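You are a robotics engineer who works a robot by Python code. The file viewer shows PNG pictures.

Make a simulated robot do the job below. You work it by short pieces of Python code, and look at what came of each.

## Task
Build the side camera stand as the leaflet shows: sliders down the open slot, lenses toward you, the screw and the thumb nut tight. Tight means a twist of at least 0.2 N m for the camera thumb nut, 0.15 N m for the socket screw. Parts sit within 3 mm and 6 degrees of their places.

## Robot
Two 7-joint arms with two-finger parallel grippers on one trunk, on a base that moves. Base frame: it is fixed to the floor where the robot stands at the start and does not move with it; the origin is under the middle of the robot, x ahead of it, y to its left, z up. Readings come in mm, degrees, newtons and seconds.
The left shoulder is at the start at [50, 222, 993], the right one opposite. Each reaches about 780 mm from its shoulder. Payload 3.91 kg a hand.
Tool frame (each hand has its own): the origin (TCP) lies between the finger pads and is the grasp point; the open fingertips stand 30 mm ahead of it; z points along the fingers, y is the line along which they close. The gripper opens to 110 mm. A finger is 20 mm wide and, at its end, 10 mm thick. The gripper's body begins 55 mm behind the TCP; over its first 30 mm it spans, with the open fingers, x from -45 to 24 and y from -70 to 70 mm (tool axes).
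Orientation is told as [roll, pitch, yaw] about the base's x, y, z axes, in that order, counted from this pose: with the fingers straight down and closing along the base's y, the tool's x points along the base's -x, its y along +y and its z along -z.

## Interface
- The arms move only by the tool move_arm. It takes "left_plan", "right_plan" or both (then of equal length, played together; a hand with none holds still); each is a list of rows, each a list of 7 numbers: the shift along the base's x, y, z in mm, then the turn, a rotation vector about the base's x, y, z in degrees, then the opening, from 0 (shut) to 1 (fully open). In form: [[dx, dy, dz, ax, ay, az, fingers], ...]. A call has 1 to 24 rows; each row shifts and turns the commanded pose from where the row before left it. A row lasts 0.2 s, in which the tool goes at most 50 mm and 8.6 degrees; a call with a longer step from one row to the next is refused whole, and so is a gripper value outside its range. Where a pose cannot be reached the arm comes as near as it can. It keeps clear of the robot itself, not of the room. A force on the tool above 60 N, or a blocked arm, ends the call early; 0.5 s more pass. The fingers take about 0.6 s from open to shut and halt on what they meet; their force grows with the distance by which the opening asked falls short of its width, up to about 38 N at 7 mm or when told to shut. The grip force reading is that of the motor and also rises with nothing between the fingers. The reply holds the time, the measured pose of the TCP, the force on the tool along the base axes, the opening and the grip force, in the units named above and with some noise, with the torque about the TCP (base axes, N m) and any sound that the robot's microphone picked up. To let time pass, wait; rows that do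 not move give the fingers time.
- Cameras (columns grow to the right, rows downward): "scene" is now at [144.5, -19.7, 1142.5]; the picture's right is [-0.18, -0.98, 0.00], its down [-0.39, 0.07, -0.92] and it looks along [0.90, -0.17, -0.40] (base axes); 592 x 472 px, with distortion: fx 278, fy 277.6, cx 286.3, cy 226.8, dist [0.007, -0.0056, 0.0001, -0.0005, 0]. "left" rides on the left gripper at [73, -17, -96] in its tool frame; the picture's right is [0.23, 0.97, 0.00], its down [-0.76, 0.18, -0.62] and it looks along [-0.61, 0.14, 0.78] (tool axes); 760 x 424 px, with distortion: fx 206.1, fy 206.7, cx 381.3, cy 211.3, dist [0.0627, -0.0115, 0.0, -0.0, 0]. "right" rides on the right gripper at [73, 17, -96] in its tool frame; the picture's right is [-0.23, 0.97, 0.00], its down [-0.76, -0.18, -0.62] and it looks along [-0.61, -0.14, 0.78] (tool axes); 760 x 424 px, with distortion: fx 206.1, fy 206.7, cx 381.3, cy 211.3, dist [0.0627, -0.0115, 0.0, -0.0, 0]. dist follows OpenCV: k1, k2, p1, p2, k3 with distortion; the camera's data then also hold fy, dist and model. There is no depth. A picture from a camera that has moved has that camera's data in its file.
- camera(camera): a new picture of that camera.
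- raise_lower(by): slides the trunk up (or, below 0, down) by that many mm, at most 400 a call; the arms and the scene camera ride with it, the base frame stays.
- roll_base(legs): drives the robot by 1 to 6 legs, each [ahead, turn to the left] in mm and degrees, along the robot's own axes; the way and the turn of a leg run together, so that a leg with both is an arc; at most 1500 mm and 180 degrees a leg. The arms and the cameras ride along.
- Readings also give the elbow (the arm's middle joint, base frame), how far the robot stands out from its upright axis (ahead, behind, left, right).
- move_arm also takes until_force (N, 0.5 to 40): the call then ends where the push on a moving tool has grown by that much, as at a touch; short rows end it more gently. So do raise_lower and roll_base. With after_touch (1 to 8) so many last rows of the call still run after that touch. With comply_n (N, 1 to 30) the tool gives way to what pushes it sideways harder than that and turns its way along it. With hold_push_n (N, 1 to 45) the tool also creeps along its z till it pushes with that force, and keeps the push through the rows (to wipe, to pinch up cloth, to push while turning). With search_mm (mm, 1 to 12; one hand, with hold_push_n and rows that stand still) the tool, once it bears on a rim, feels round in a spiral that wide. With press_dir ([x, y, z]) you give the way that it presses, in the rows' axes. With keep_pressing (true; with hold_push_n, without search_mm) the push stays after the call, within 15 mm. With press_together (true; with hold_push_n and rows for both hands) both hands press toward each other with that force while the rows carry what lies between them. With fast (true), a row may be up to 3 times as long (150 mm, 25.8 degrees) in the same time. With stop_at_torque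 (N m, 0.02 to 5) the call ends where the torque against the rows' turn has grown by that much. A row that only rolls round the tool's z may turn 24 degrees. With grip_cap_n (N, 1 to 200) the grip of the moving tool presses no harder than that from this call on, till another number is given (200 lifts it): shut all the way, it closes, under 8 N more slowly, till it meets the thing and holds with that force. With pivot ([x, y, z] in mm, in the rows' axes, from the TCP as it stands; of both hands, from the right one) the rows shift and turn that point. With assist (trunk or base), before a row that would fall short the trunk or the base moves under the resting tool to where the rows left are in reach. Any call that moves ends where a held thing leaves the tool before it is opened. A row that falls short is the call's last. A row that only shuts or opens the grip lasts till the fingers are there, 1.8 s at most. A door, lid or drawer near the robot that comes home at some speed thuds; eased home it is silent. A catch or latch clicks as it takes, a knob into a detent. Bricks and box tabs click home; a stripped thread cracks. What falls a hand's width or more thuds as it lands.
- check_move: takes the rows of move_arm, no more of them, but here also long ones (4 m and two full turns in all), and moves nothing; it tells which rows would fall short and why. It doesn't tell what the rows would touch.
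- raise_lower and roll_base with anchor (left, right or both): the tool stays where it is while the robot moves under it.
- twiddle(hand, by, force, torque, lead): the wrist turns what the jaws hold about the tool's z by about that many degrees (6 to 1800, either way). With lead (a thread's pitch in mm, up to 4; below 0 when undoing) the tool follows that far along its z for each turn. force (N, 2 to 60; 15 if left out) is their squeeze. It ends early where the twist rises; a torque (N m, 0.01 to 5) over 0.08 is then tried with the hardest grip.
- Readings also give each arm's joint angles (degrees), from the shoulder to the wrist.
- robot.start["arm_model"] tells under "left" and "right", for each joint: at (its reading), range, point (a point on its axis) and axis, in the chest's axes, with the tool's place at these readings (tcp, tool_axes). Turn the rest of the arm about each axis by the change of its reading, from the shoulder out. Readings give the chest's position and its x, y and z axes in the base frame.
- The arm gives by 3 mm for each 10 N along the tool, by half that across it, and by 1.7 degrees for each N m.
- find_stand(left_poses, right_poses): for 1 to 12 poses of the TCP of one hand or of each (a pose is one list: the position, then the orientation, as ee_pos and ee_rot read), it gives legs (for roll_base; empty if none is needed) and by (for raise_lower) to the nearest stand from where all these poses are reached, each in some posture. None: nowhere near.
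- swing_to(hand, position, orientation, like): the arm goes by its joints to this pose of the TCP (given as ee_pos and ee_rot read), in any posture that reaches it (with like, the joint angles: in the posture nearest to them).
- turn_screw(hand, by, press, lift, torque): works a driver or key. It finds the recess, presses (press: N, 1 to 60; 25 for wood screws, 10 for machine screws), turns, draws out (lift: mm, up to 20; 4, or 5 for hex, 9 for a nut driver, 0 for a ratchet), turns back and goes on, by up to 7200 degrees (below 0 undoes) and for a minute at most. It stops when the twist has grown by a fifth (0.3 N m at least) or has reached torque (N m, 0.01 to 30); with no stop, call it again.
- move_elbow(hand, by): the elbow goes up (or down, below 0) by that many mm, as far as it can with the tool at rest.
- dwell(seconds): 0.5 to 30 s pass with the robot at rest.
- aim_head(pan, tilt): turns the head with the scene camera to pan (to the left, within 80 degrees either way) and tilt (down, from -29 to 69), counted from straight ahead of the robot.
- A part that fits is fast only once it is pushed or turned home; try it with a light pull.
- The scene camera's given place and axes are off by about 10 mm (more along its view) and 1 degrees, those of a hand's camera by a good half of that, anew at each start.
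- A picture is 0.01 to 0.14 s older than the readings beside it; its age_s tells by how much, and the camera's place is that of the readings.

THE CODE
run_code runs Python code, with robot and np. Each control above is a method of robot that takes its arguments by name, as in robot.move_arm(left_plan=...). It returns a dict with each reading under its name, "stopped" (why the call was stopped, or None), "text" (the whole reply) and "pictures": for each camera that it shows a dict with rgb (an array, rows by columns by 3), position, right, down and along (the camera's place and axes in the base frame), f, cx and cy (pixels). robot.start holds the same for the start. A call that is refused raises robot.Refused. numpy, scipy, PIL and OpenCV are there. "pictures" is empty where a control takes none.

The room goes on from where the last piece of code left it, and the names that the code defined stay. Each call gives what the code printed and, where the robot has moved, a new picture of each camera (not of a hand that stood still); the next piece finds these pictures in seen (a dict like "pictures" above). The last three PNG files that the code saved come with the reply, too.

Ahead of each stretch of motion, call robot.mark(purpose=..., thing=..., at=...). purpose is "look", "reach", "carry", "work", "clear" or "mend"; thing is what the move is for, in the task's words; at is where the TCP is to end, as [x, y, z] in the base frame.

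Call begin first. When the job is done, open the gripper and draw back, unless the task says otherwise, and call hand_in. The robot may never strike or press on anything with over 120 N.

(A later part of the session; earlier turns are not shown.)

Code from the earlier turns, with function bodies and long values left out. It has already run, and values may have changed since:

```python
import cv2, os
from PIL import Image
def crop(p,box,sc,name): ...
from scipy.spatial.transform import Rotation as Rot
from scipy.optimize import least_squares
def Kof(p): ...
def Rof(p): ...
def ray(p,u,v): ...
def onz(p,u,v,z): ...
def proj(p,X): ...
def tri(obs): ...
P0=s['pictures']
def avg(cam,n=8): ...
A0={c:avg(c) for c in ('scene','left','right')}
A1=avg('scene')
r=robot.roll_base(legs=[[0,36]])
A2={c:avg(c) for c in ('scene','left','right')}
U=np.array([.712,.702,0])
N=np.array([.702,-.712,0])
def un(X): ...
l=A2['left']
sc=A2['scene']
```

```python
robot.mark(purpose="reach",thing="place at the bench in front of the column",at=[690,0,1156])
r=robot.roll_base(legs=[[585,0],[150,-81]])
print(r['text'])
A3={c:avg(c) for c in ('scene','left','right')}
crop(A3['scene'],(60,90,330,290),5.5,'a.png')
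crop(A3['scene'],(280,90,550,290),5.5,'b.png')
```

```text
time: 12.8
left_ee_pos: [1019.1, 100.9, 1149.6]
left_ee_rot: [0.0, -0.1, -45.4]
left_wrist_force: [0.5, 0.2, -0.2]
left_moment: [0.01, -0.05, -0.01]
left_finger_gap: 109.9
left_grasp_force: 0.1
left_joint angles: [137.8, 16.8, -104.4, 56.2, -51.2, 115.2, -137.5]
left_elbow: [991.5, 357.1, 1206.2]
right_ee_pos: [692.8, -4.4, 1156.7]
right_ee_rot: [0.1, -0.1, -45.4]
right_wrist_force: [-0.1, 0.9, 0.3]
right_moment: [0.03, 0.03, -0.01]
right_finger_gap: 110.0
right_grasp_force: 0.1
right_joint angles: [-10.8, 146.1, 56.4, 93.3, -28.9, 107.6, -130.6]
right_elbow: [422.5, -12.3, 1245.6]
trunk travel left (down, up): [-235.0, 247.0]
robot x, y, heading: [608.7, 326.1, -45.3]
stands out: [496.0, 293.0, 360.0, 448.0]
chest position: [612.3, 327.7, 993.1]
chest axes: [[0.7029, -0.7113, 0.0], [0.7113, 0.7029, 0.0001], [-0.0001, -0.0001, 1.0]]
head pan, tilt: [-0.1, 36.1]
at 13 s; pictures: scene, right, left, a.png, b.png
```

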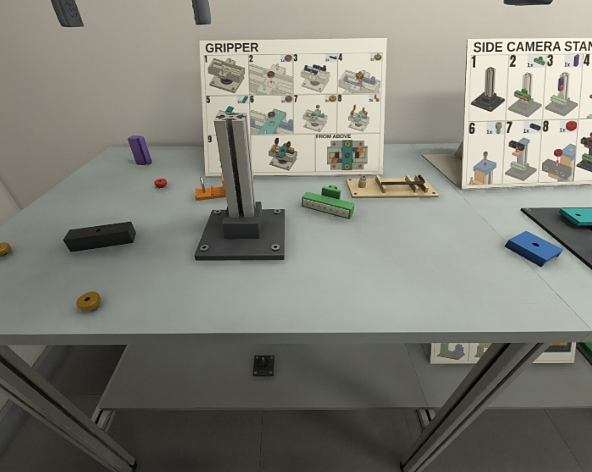

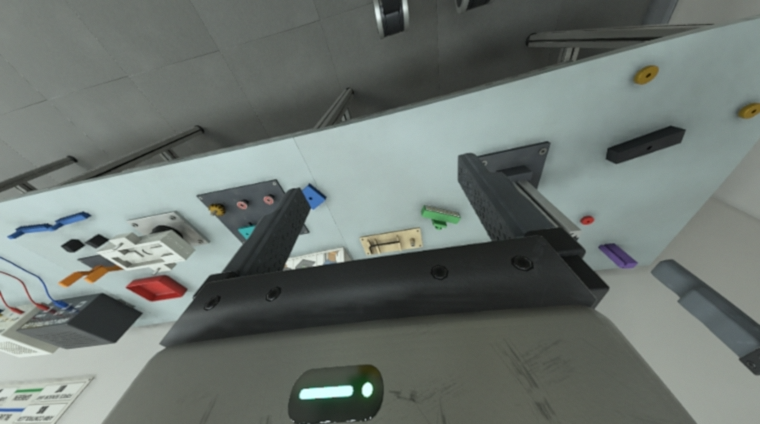

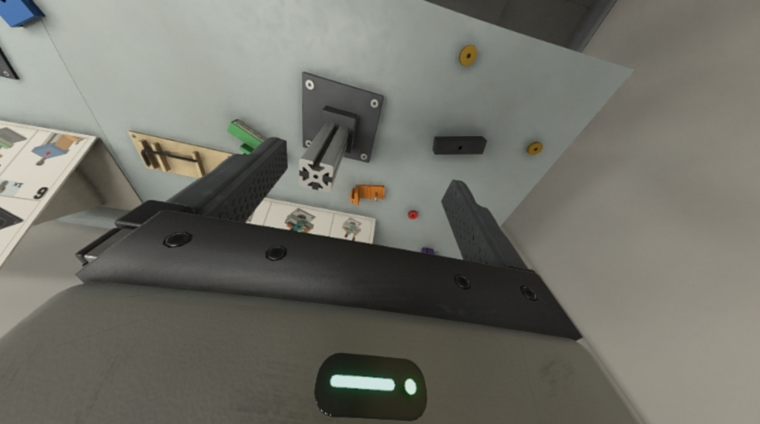

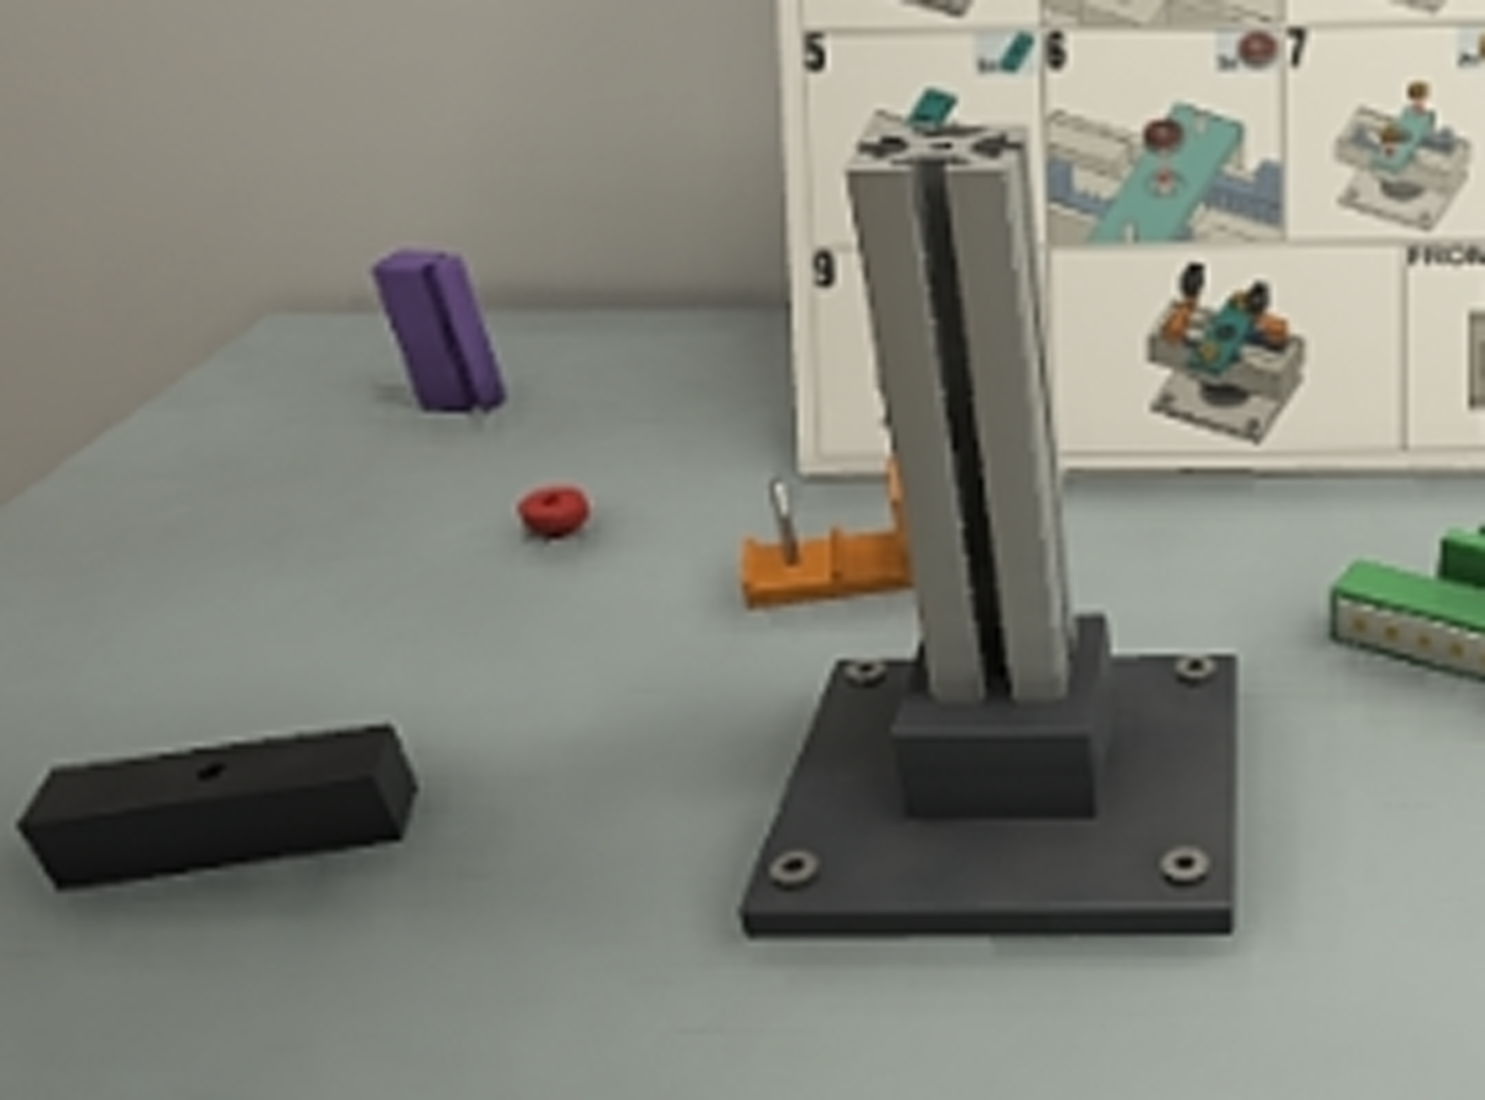

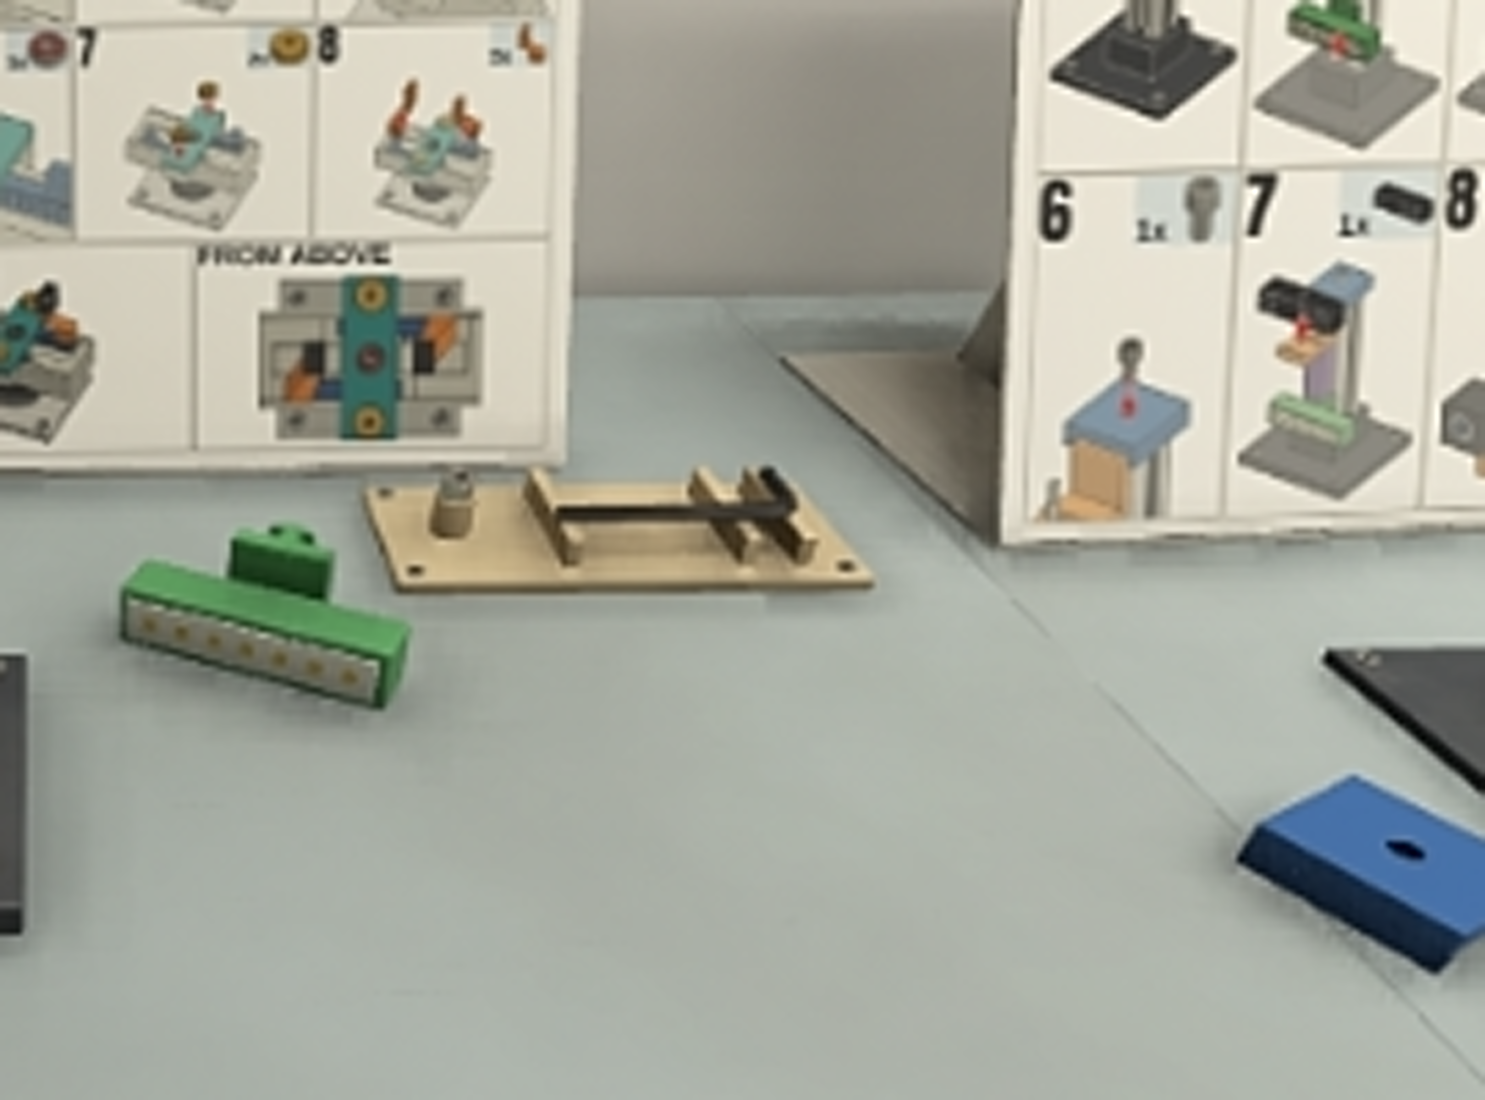

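```python
def zoom(p,box,sc,name,pts=None,lines=None,gamma=1.0,step=10):
    im=p['rgb'] if isinstance(p,dict) else p
    x0,y0,x1,y1=[int(round(b)) for b in box]
    x0=max(x0,0);y0=max(y0,0);x1=min(x1,im.shape[1]);y1=min(y1,im.shape[0])
    c=im[y0:y1,x0:x1]
    if gamma!=1: c=(255*(c/255.)**gamma).astype(np.uint8)
    c=cv2.resize(c,None,fx=sc,fy=sc,interpolation=cv2.INTER_CUBIC).copy()
    f=lambda u,v:(int(round((u-x0+.5)*sc-.5)),int(round((v-y0+.5)*sc-.5)))
    for u in range((x0//step+1)*step,x1,step):
        a=f(u,y0)[0];cv2.line(c,(a,0),(a,8),(255,255,0),1);cv2.putText(c,str(u),(a-14,22),0,.45,(255,255,0),1)
        for v in range((y0//step+1)*step,y1,step): cv2.circle(c,f(u,v),1,(255,255,0),-1)
    for v in range((y0//step+1)*step,y1,step):
        b=f(x0,v)[1];cv2.line(c,(0,b),(8,b),(255,255,0),1);cv2.putText(c,str(v),(10,b+5),0,.45,(255,255,0),1)
    if pts is not None:
        for u,v in pts: cv2.drawMarker(c,f(u,v),(255,0,255),cv2.MARKER_CROSS,9,1)
    if lines is not None:
        for L in lines:
            for a,b in zip(L[:-1],L[1:]): cv2.line(c,f(*a),f(*b),(255,0,0),1,cv2.LINE_AA)
    if name: Image.fromarray(c).save(name)
    return c
zoom(A3['left'],(285,60,425,230),7,'a.png',gamma=.8)
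zoom(A3['left'],(115,110,275,190),9,'b.png')
zoom(A3['left'],(420,35,560,170),8,'c.png',gamma=.7)
```

```text
at 13 s; pictures: a.png, b.png, c.png
```

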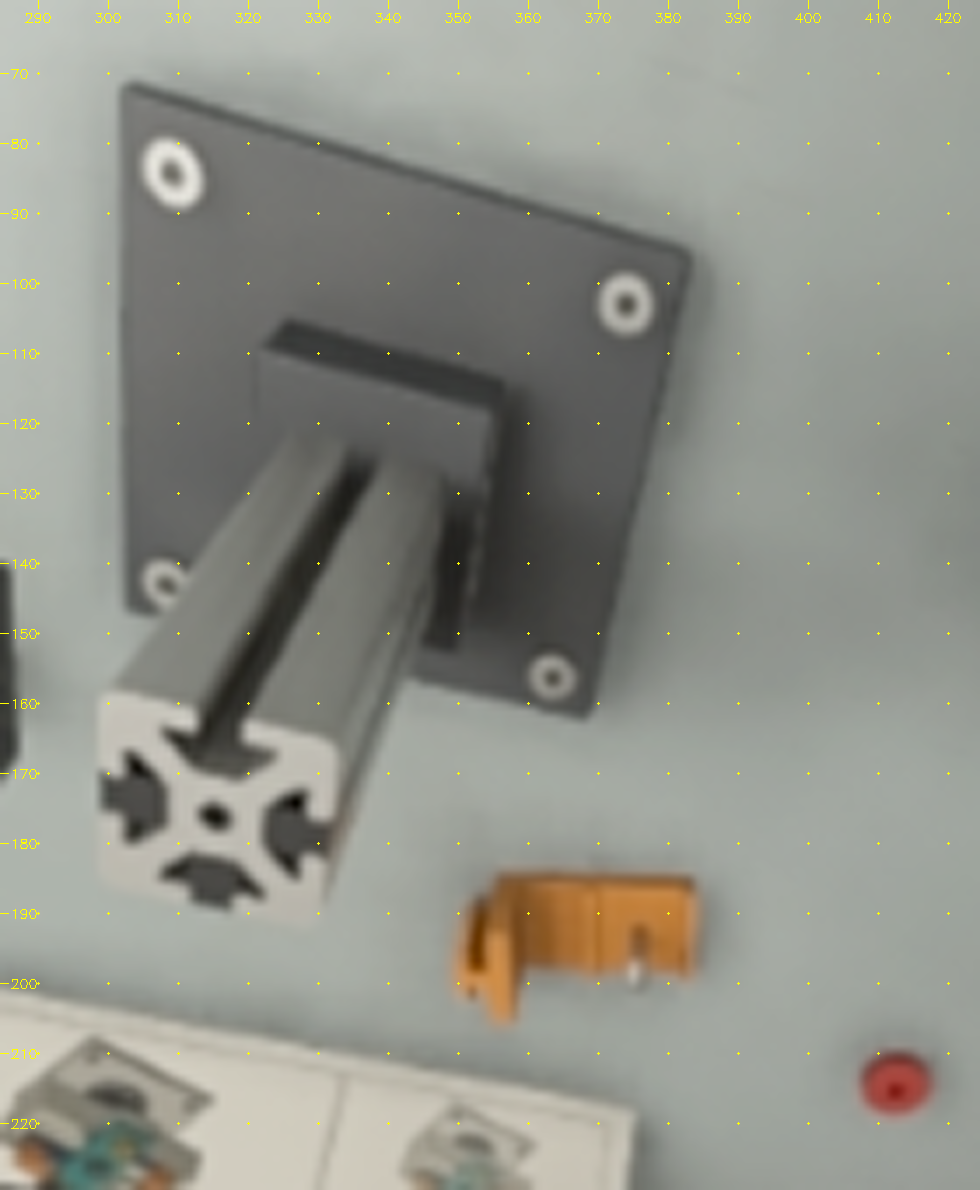

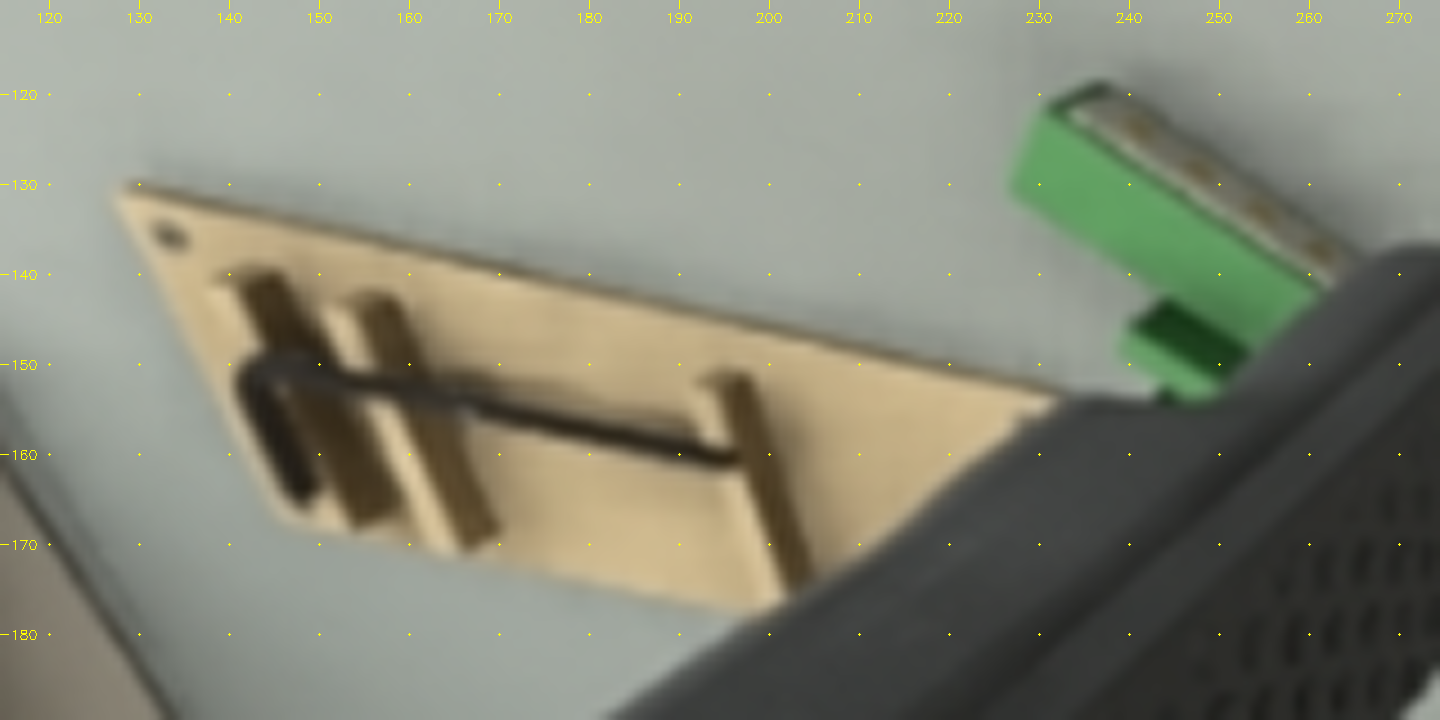

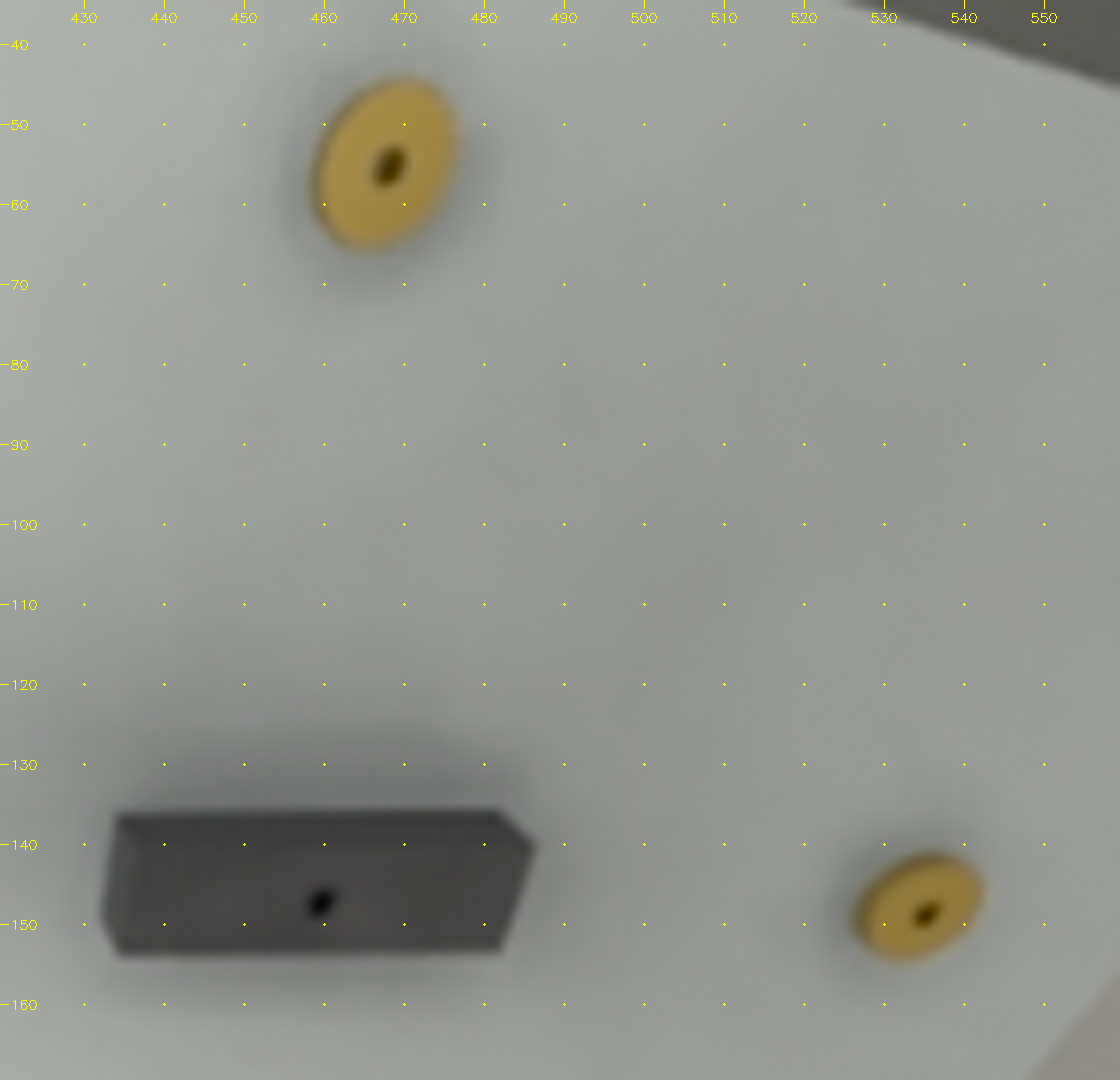

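```python
zoom(A3['right'],(470,55,760,280),5,'a.png',gamma=.8)
zoom(A3['right'],(350,195,470,265),12,'b.png')
zoom(A3['right'],(190,170,335,245),10,'c.png',gamma=.8)
```

```text
at 13 s; pictures: a.png, b.png, c.png
```

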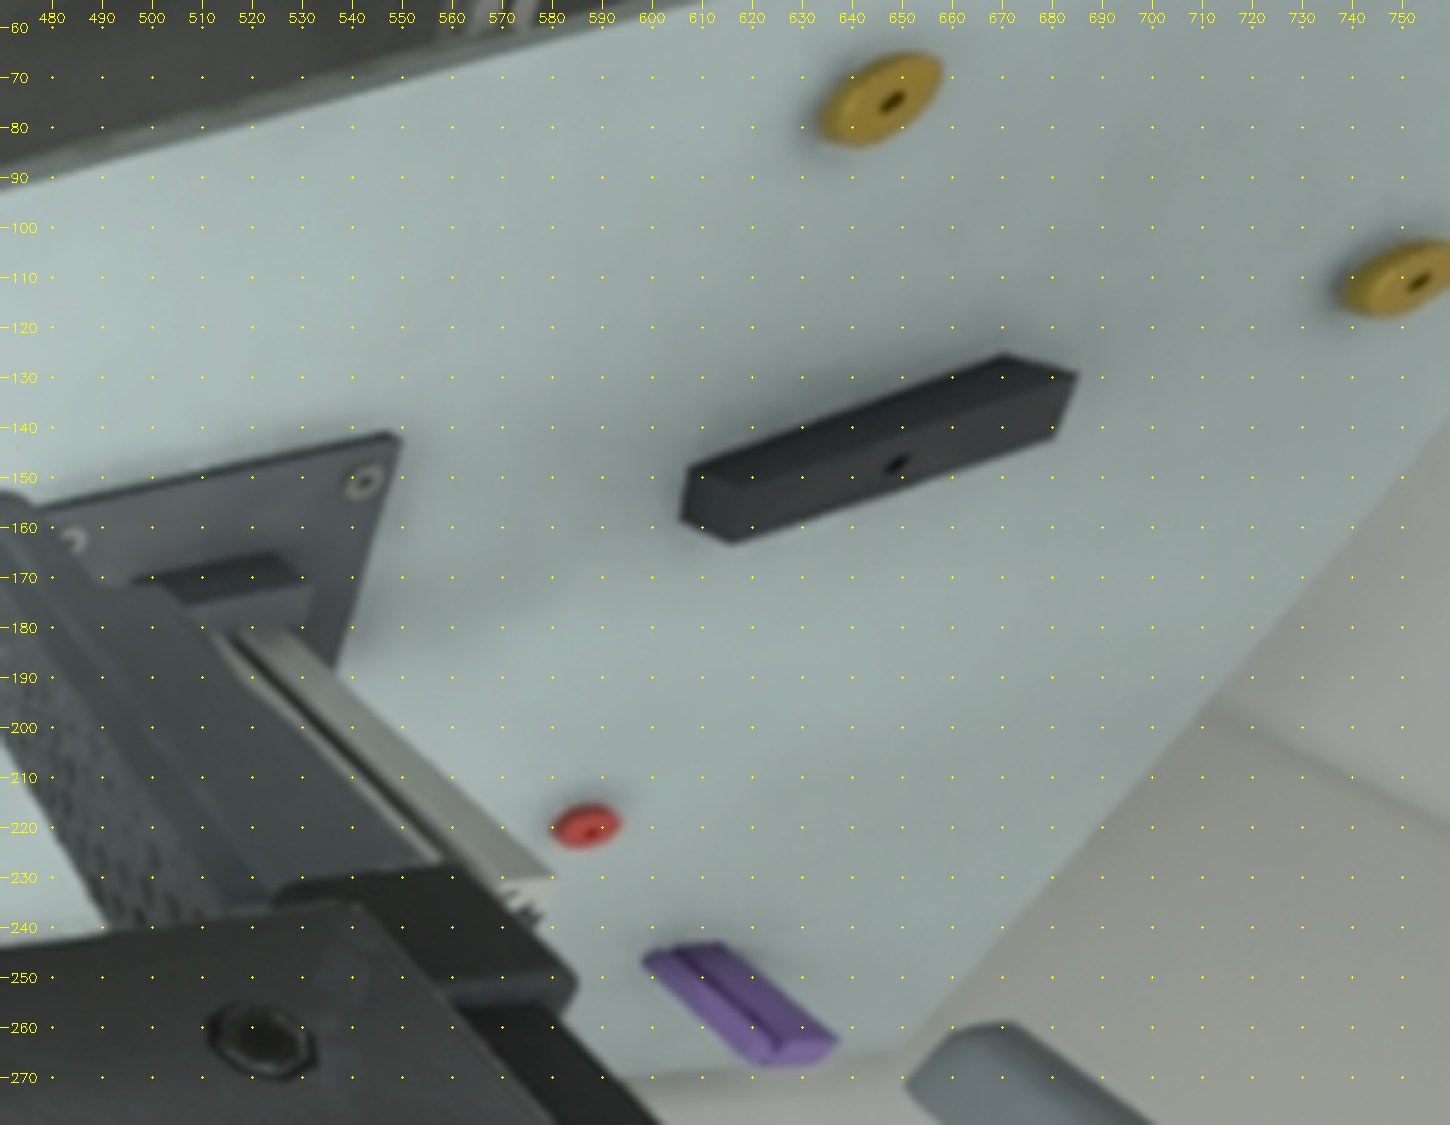

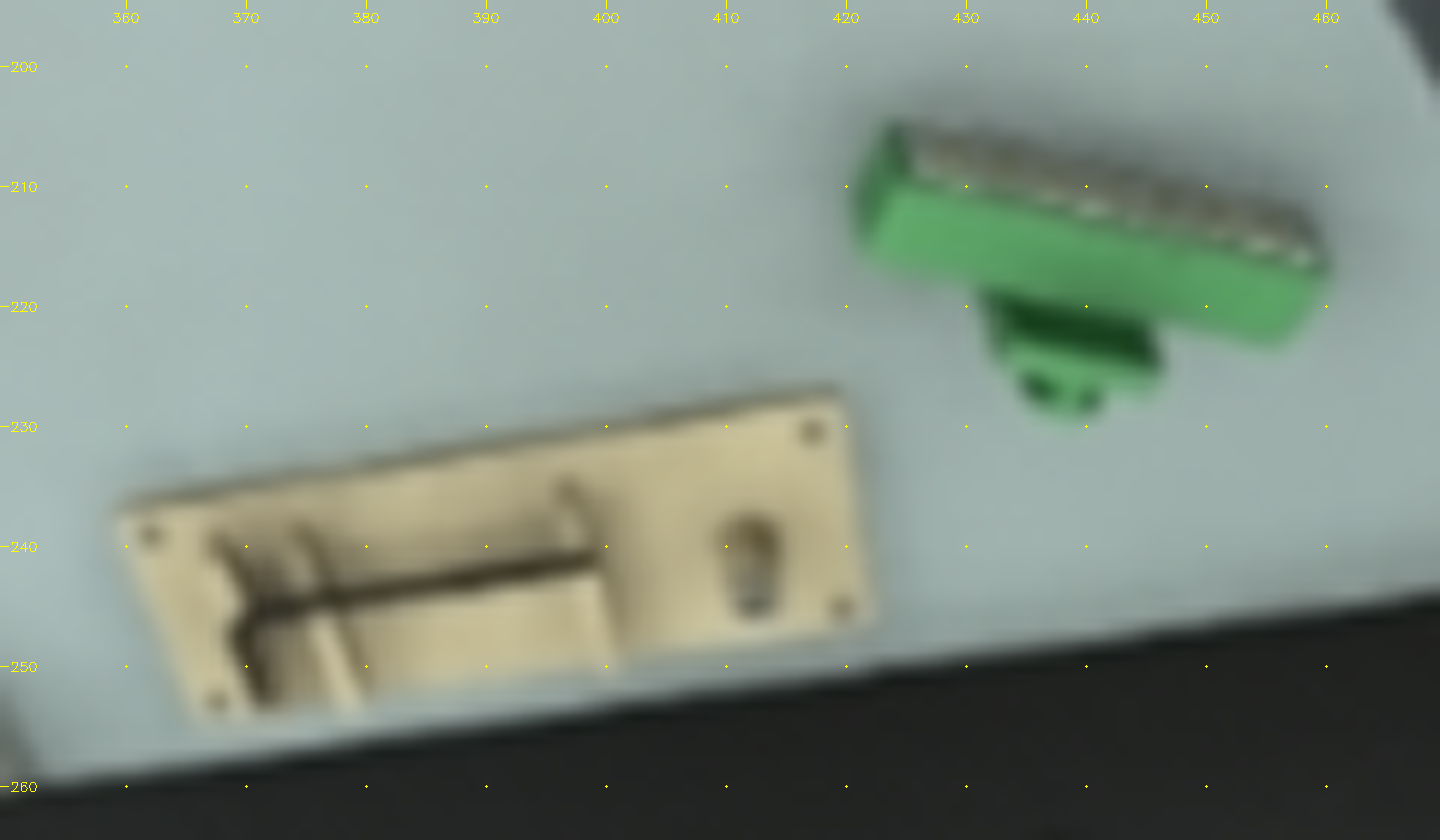

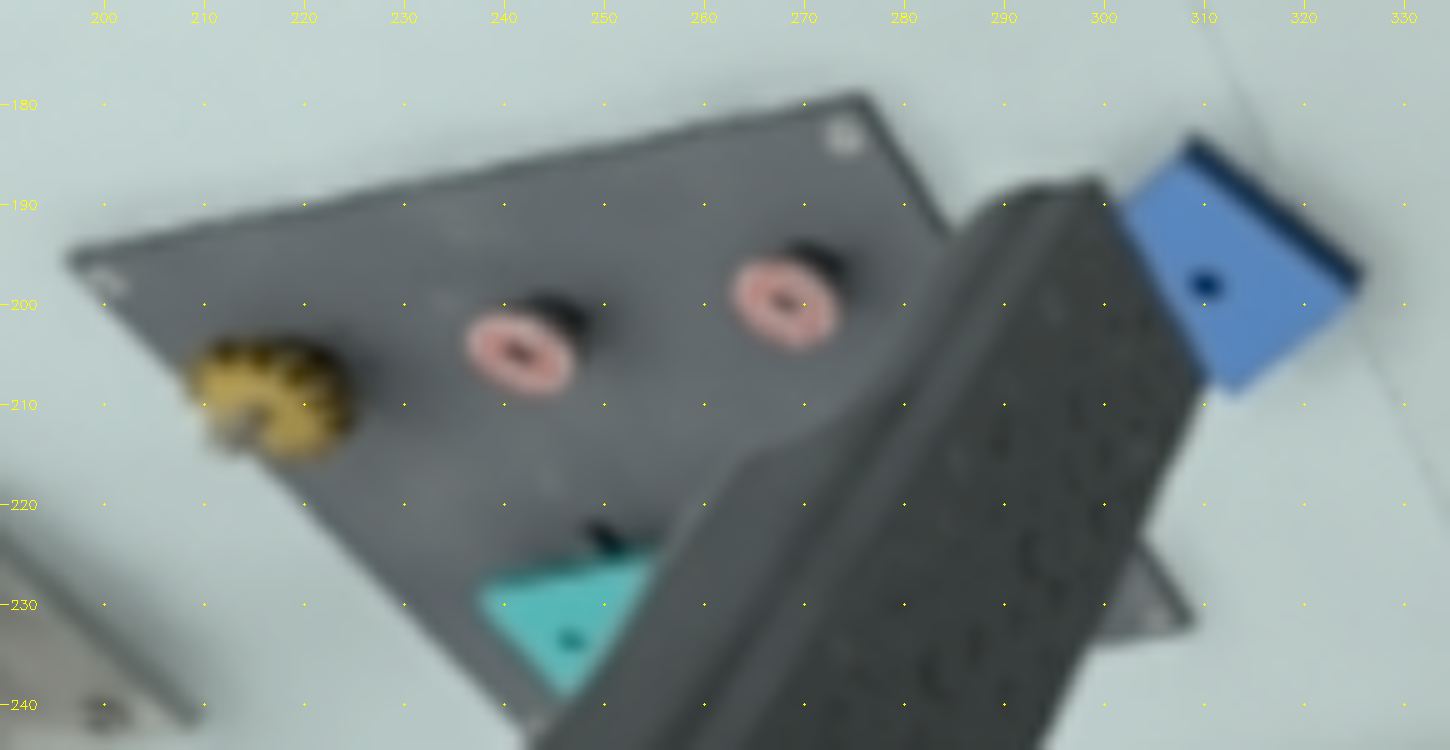

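```python
TH=-45.3
RW=Rot.from_euler('z',TH,degrees=True).as_matrix()   # W->base
def W(X): return np.asarray(X,float)@RW
def B(X): return np.asarray(X,float)@RW.T
def blob(p,u,v,r=2.0,sign=-1):
    g=p['rgb'].astype(float).mean(2)
    s=8;R=int(np.ceil(r*3))+2;x0=int(round(u))-R;y0=int(round(v))-R
    if x0<0 or y0<0 or x0+2*R+1>g.shape[1] or y0+2*R+1>g.shape[0]: return u,v
    c=cv2.resize(g[y0:y0+2*R+1,x0:x0+2*R+1],None,fx=s,fy=s,interpolation=cv2.INTER_CUBIC)*sign
    yy,xx=np.mgrid[:c.shape[0],:c.shape[1]];xx=(xx+.5)/s-.5+x0;yy=(yy+.5)/s-.5+y0
    for i in range(4):
        d=np.hypot(xx-u,yy-v);m=d<r
        hi=c[m].max();lo=np.median(c[(d>r*.85)&(d<r*1.1)]);w=np.clip(c-(lo+.4*(hi-lo)),0,None)*m
        u,v=(w*xx).sum()/w.sum(),(w*yy).sum()/w.sum()
    return u,v
V={};OBS=[]
def addview(name,p,cam,st): V[name]=dict(p=p,cam=cam,st=st)
def addobs(view,d,ref=2.0,sig=.35):
    for k,uv in d.items():
        u,v=uv[:2]; rr=uv[2] if len(uv)>2 else ref
        if rr:
            u2,v2=blob(V[view]['p'],u,v,abs(rr),-1 if rr>0 else 1)
            if np.hypot(u2-u,v2-v)>1.0: print('moved',view,k,(u,v),(round(u2,1),round(v2,1)))
            u,v=u2,v2
        OBS[:]=[o for o in OBS if not(o[0]==view and o[1]==k)]
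        OBS.append((view,k,u,v,sig))
for c in A0: addview('0'+c,A0[c],c,0)
addview('1scene',A1,'scene',0)
for c in A2: addview('2'+c,A2[c],c,1)
for c in A3: addview('3'+c,A3[c],c,2)
addobs('3left',dict(pFR=(309.1,84.2,2.5),pFL=(374,102.9,2.5),pBR=(308.3,143),pBL=(363.5,156.3),col=(315.1,176.1,3.5),red=(412.5,215.2),cam=(459.7,147.3,3),nA=(468.2,55.3,3.5),nB=(535.4,148.8,3),bFR=(133.4,135.8,3)))
addobs('3right',dict(pFL=(542.5,150.9),nA=(648,74.8,3.5),nB=(753.1,110.9,0),cam=(649,147.4,3),red=(587.8,221),bFL=(417.2,230.4),bBL=(419.7,245.1),bFR=(362,239.1),bBR=(367.6,253,1.5),blue=(310.2,198.1,3),be1=(268.2,199.8,2.5),be2=(241.6,204.8,2.5),qFL=(274.1,183.1,-3)))
addobs('3scene',dict(pFL=(203.95,246.9,0),pFR=(274.9,246.3,0),pBL=(216.9,211.2,0),pBR=(276.7,210.7,0),col=(230.5,116,0),cam=(97.6,229.8,3),red=(159.8,180.3,0),nA=(88,299,3.5),bFL=(355,193.2),bBL=(349.6,179),bFR=(433.4,192.5),blue=(535,244,4.5)))
zoom(A3['left'],(0,0,120,100),8,'a.png')
zoom(A0['left'],(0,30,200,180),6,'b.png')
zoom(A2['right'],(90,80,250,270),6,'c.png')
```

```text
moved 3scene nA (88, 299) (np.float64(86.8), np.float64(298.6))
at 13 s; pictures: a.png, b.png, c.png
```

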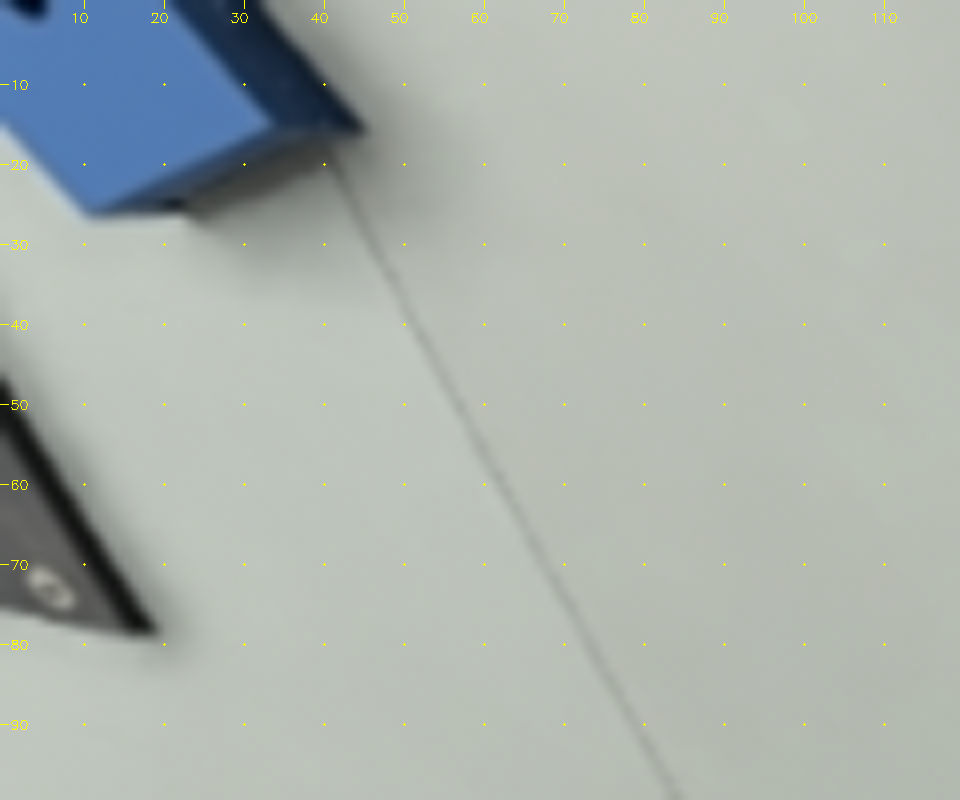

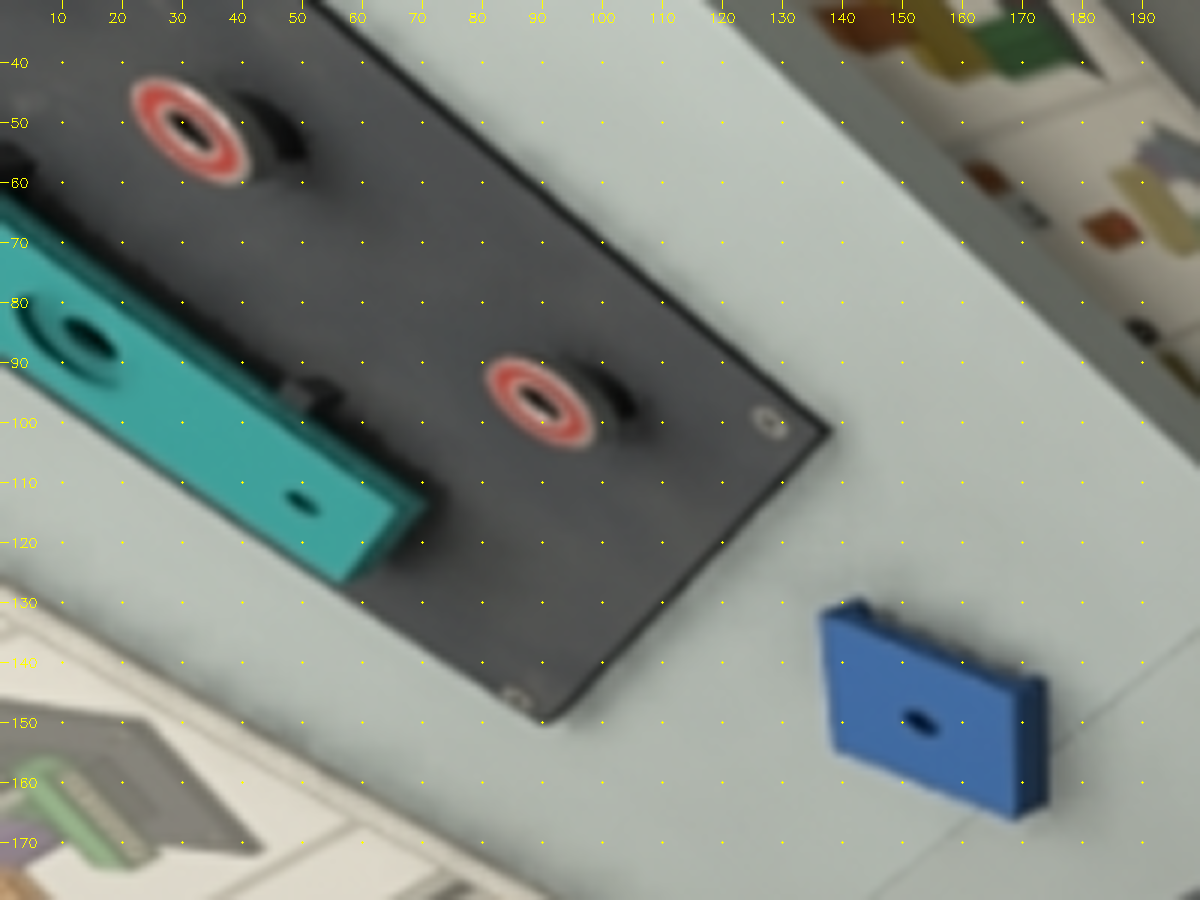

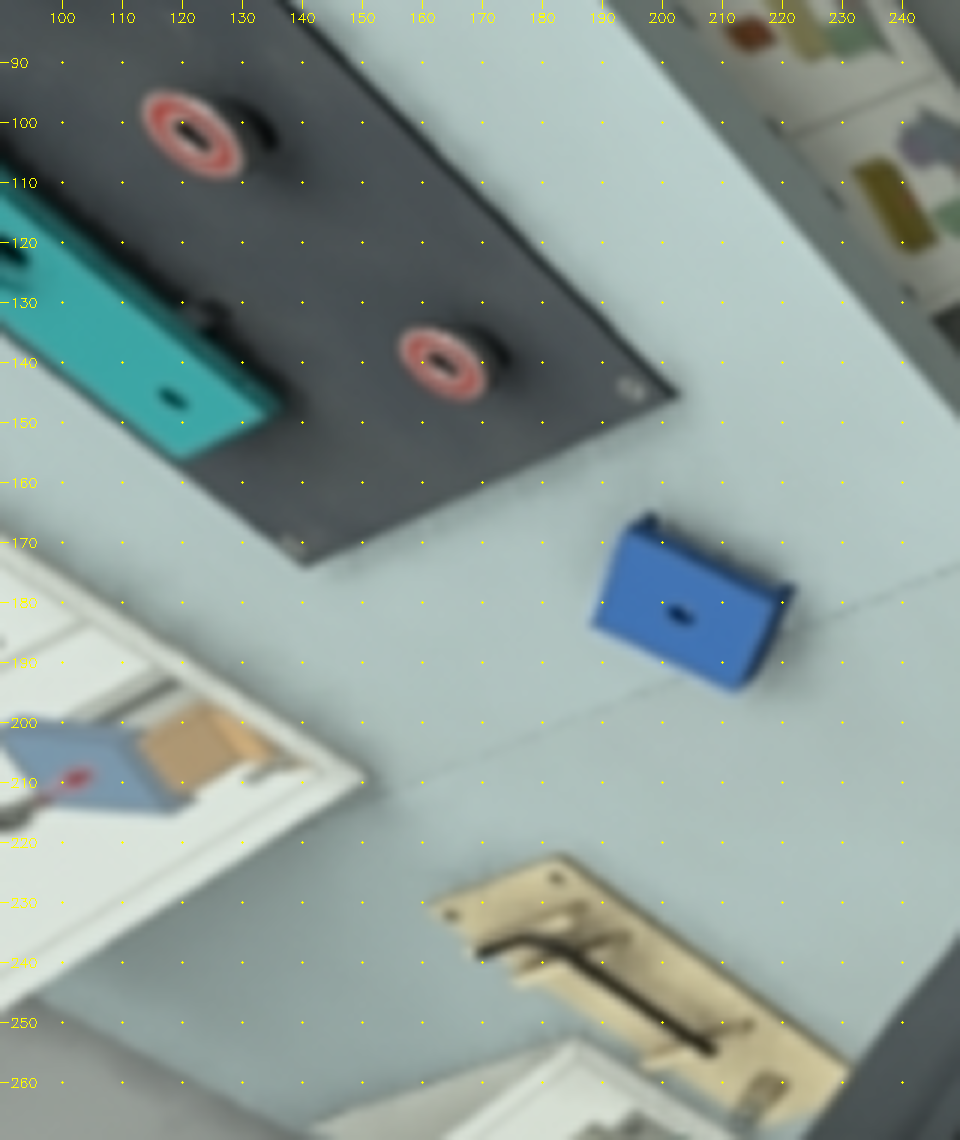

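```python
addobs('3left',dict(qBL=(5.8,73,0)))
addobs('0left',dict(be2=(31.2,51.4,0),be1=(89.7,96.7,0),qFL=(128,100,0),qBL=(85.6,146,0),blue=(153.1,150,4)))
addobs('2right',dict(be2=(121.8,102,0),be1=(163.6,140.2,0),qFL=(194.8,144.2,0),qBL=(138.2,170.5,0),blue=(203,182,3.5),bFR=(182.4,226),bBR=(164.8,232.1)))
addobs('0right',dict(blue=(374.5,242.5),be1=(348,227.7),be2=(323.8,217.2)))
addobs('0scene',dict(blue=(355.7,247.5,3),be1=(396.6,261.2,0),be2=(434.4,272.3,0),qFL=(377.4,270.9,0),nA=(154.2,207.5,0)),sig=.5)
addobs('1scene',dict(be1=(49.8,287.3,0),be2=(97,276.4,0),qFL=(27,310.2,0)),sig=.5)
addobs('2left',dict(pFR=(27.7,171,0),pFL=(71.4,212.8,0),red=(26,249.6,0)),sig=.5)
addobs('2scene',dict(pFR=(504.6,161,0),pBR=(541.2,158.2,0),pFL=(474,144.6,0),nA=(416.5,133.1,0),nB=(413.3,113.5,0),cam=(446.6,120.6,0)),sig=.6)
CAL={c:np.zeros(6) for c in ('scene','left','right')};ST={};LM={};VO={}
REF=2
def corr(p,cam,st=None,cal=None,stv=None,vo=None):
    c=CAL[cam] if cal is None else cal
    R=Rof(p).T; u_,_,v_=np.linalg.svd(R);R=u_@v_
    pos=np.array(p['position'],float)+R@c[:3]; R=R@Rot.from_rotvec(np.radians(c[3:])).as_matrix()
    if stv is None and st in ST: stv=ST[st]
    if stv is not None:
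        Z=Rot.from_euler('z',stv[2],degrees=True).as_matrix(); R=Z@R; pos=pos+[stv[0],stv[1],0]
    if vo is not None:
        pos=pos+vo[:3];R=Rot.from_rotvec(np.radians(vo[3:])).as_matrix()@R
    q=dict(p);q['position']=pos;q['right'],q['down'],q['along']=R.T;return q
def fproj(p,X):
    c=(np.atleast_2d(X)-p['position'])@Rof(p).T;x=c[:,0]/c[:,2];y=c[:,1]/c[:,2];r2=x*x+y*y;k1,k2,p1,p2,k3=p['dist']
    k=1+k1*r2+k2*r2*r2
    return np.c_[p['f']*(x*k+2*p1*x*y+p2*(r2+2*x*x))+p['cx'],p['fy']*(y*k+p1*(r2+2*y*y)+2*p2*x*y)+p['cy']]
SAMEZ=[['pFL','pFR','pBL','pBR'],['bFL','bFR','bBL','bBR'],['nA','nB'],['be1','be2'],['qFL','qBL']]
EXTRA=[]
def BA(show=True):
    cnt={}
    for o in OBS: cnt[o[1]]=cnt.get(o[1],0)+1
    names=[k for k in cnt if cnt[k]>1]
    for k in names:
        if k not in LM: LM[k]=tri([(corr(V[o[0]]['p'],V[o[0]]['cam']),o[2],o[3]) for o in OBS if o[1]==k])[0]
    vs=sorted({o[0] for o in OBS});sts=sorted({V[v]['st'] for v in vs}-{REF});cams=list(CAL)
    by={v:[o for o in OBS if o[0]==v and o[1] in names] for v in vs}
    x0=np.concatenate([CAL[c] for c in cams]+[ST.get(s_,np.zeros(3)) for s_ in sts]+[VO.get(v,np.zeros(6)) for v in vs]+[LM[k] for k in names])
    def unp(x):
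        i=0;C={};S={};L={};O={}
        for c in cams:C[c]=x[i:i+6];i+=6
        for s_ in sts:S[s_]=x[i:i+3];i+=3
        for v in vs:O[v]=x[i:i+6];i+=6
        for k in names:L[k]=x[i:i+3];i+=3
        S[REF]=np.zeros(3)
        return C,S,O,L
    def res(x,rep=False):
        C,S,O,L=unp(x);r=[]
        for v in vs:
            if not by[v]: continue
            q=corr(V[v]['p'],V[v]['cam'],cal=C[V[v]['cam']],stv=S[V[v]['st']],vo=O[v])
            e=fproj(q,np.array([L[o[1]] for o in by[v]]))-np.array([o[2:4] for o in by[v]])
            if rep: print(v,'rms',np.sqrt((e**2).mean()).round(2),O[v],[(o[1],ee.round(1)) for o,ee in zip(by[v],e) if abs(ee).max()>.8])
            r.append((e/np.array([o[4] for o in by[v]])[:,None]).ravel())
            r.append(O[v]/np.array([.3,.3,.3,.06,.06,.06]))
        r.append(C['scene']/np.array([6,6,10,.7,.7,.7]))
        for c in('left','right'): r.append(C[c]/np.array([3.5,3.5,6,.45,.45,.45]))
        for s_ in sts: r.append(S[s_]/np.array([4,4,.3]))
        for g in SAMEZ:
            z=np.array([L[k][2] for k in g if k in L]); r.append((z-z.mean())/.2)
        ps=[L[k] for k in ('pFL','pFR','pBR','pBL')]
        r.append((ps[0]+ps[2]-ps[1]-ps[3])[:2]/.2); r.append([(np.linalg.norm(ps[0]-ps[2])-np.linalg.norm(ps[1]-ps[3]))/.2])
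        for f in EXTRA: r.append(f(C,L))
        return np.concatenate(r)
    so=least_squares(res,x0,loss='soft_l1',f_scale=2,x_scale='jac')
    C,S,O,L=unp(so.x);CAL.update(C);ST.update(S);LM.update(L);VO.update(O)
    cov=np.linalg.pinv(so.jac.T@so.jac);sd=unp(np.sqrt(np.diag(cov)))
    if show:
        res(so.x,True)
        for c in cams: print(c,C[c],'+-',sd[0][c])
        print(S)
        for k in names: print(k,W(L[k]),'+-',sd[3][k])
BA()
```

```text
moved 0right blue (374.5, 242.5) (np.float64(373.8), np.float64(243.6))
0left rms 0.11 [-0.06 -0.03  0.03 -0.02  0.02 -0.02] []
0right rms 0.11 [ 0.05  0.03  0.02  0.01 -0.02  0.01] []
0scene rms 0.19 [-0.03  0.   -0.01  0.02 -0.   -0.01] []
1scene rms 0.24 [ 0.03  0.02  0.01 -0.   -0.01  0.02] []
2left rms 0.21 [ 0.02  0.06  0.02  0.01 -0.02  0.03] []
2right rms 0.13 [-0.02 -0.02  0.02 -0.01  0.   -0.02] []
2scene rms 0.32 [-0.01 -0.02  0.01 -0.01  0.   -0.01] []
3left rms 0.08 [ 0.03  0.01 -0.04  0.01 -0.01 -0.  ] []
3right rms 0.14 [-0.03  0.02 -0.04  0.01  0.01  0.  ] []
3scene rms 0.07 [ 0.01 -0.06 -0.01 -0.01  0.01  0.  ] []
scene [10.7   3.09 -8.95 -0.73 -0.27  0.61] +- [1.95 2.75 1.8  0.13 0.19 0.12]
left [ 3.23  2.78  1.04 -0.2   0.06 -0.43] +- [2.23 2.53 2.77 0.2  0.15 0.17]
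right [ 2.04 -1.91 -5.14 -0.02 -0.26 -0.31] +- [1.75 2.27 2.61 0.17 0.15 0.16]
{0: array([-1.16,  4.04,  0.05]), 1: array([-1.13,  2.16,  0.11]), 2: array([0., 0., 0.])}
pFR [657.82 674.5  838.12] +- [2.29 1.84 3.99]
pFL [658.37 785.6  838.18] +- [2.61 1.88 4.  ]
pBR [759.17 674.02 838.11] +- [2.71 2.14 3.99]
pBL [759.7  785.12 838.13] +- [3.01 2.15 4.  ]
col [ 717.77  729.66 1018.63] +- [2.74 2.09 3.45]
red [888.78 937.89 836.74] +- [4.55 2.68 4.36]
cam [692.78 965.4  848.45] +- [3.67 2.27 4.23]
nA [561.9  914.67 835.66] +- [2.82 2.05 4.17]
nB [ 666.78 1117.71  835.66] +- [4.19 2.78 4.18]
bFR [834.52 349.38 828.62] +- [2.61 2.98 3.88]
bFL [835.88 512.33 828.63] +- [2.81 2.76 3.89]
bBL [899.61 512.03 828.63] +- [3.12 3.04 3.89]
bBR [898.05 348.54 828.63] +- [3.06 3.32 3.89]
blue [658.75 267.75 836.19] +- [2.09 2.53 3.69]
be1 [637.42 172.23 842.59] +- [2.2  2.72 3.63]
be2 [637.02 102.51 842.55] +- [2.34 2.93 3.63]
qFL [605.14 199.69 828.18] +- [2.11 2.55 3.72]
qBL [768.43 198.7  828.23] +- [2.51 3.09 3.73]
at 13 s; pictures: none, as the robot has not moved
```

```python
def CV(n): return corr(V[n]['p'],V[n]['cam'],V[n]['st'],vo=VO.get(n))
S3,L3,R3=CV('3scene'),CV('3left'),CV('3right')
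zoom(S3,(120,125,235,210),12,'a.png',gamma=.8)
zoom(S3,(295,165,445,225),10,'b.png',gamma=.8)
zoom(S3,(495,220,570,275),14,'c.png',gamma=.8)
print('edge',W(onz(S3,0,335,825)),W(onz(S3,591,331,825)),'back',W(onz(S3,109,146,825)))
print('leaf',W(onz(S3,205,176,825)),W(onz(S3,383,175,825)),W(onz(S3,462,189,825)))
S0=CV('0scene')
for o in ([(S3,198.5,39.5),(S0,266,117)],[(S3,387.5,37.5),(S0,365,119)]):
    X,e=tri(o);print('leaf top',W(X),e)
for uv in [(299,158),(333,165),(330.5,192),(298.5,186.5)]: print('coltop',W(onz(L3,*uv,1018.6)))
print('shelf',W(onz(S3,97,408,375)),W(onz(S3,430,408,375)))
```

```text
edge [517.7 998.  825. ] [514.33 299.26 825.  ] back [1137.69 1181.41  825.  ]
leaf [931.93 849.23 825.  ] [925.71 427.68 825.  ] [854.43 278.24 825.  ]
leaf top [1074.91  847.14 1086.71] [0.88 0.88]
leaf top [1075.64  426.89 1086.69] [0.08 0.08]
coltop [ 697.99  710.68 1018.6 ]
coltop [ 697.15  749.72 1018.6 ]
coltop [ 736.76  749.98 1018.6 ]
coltop [ 738.2   709.56 1018.6 ]
shelf [ 606.28 1118.51  375.  ] [599.  319.7 375. ]
at 13 s; pictures: a.png, b.png, c.png
```

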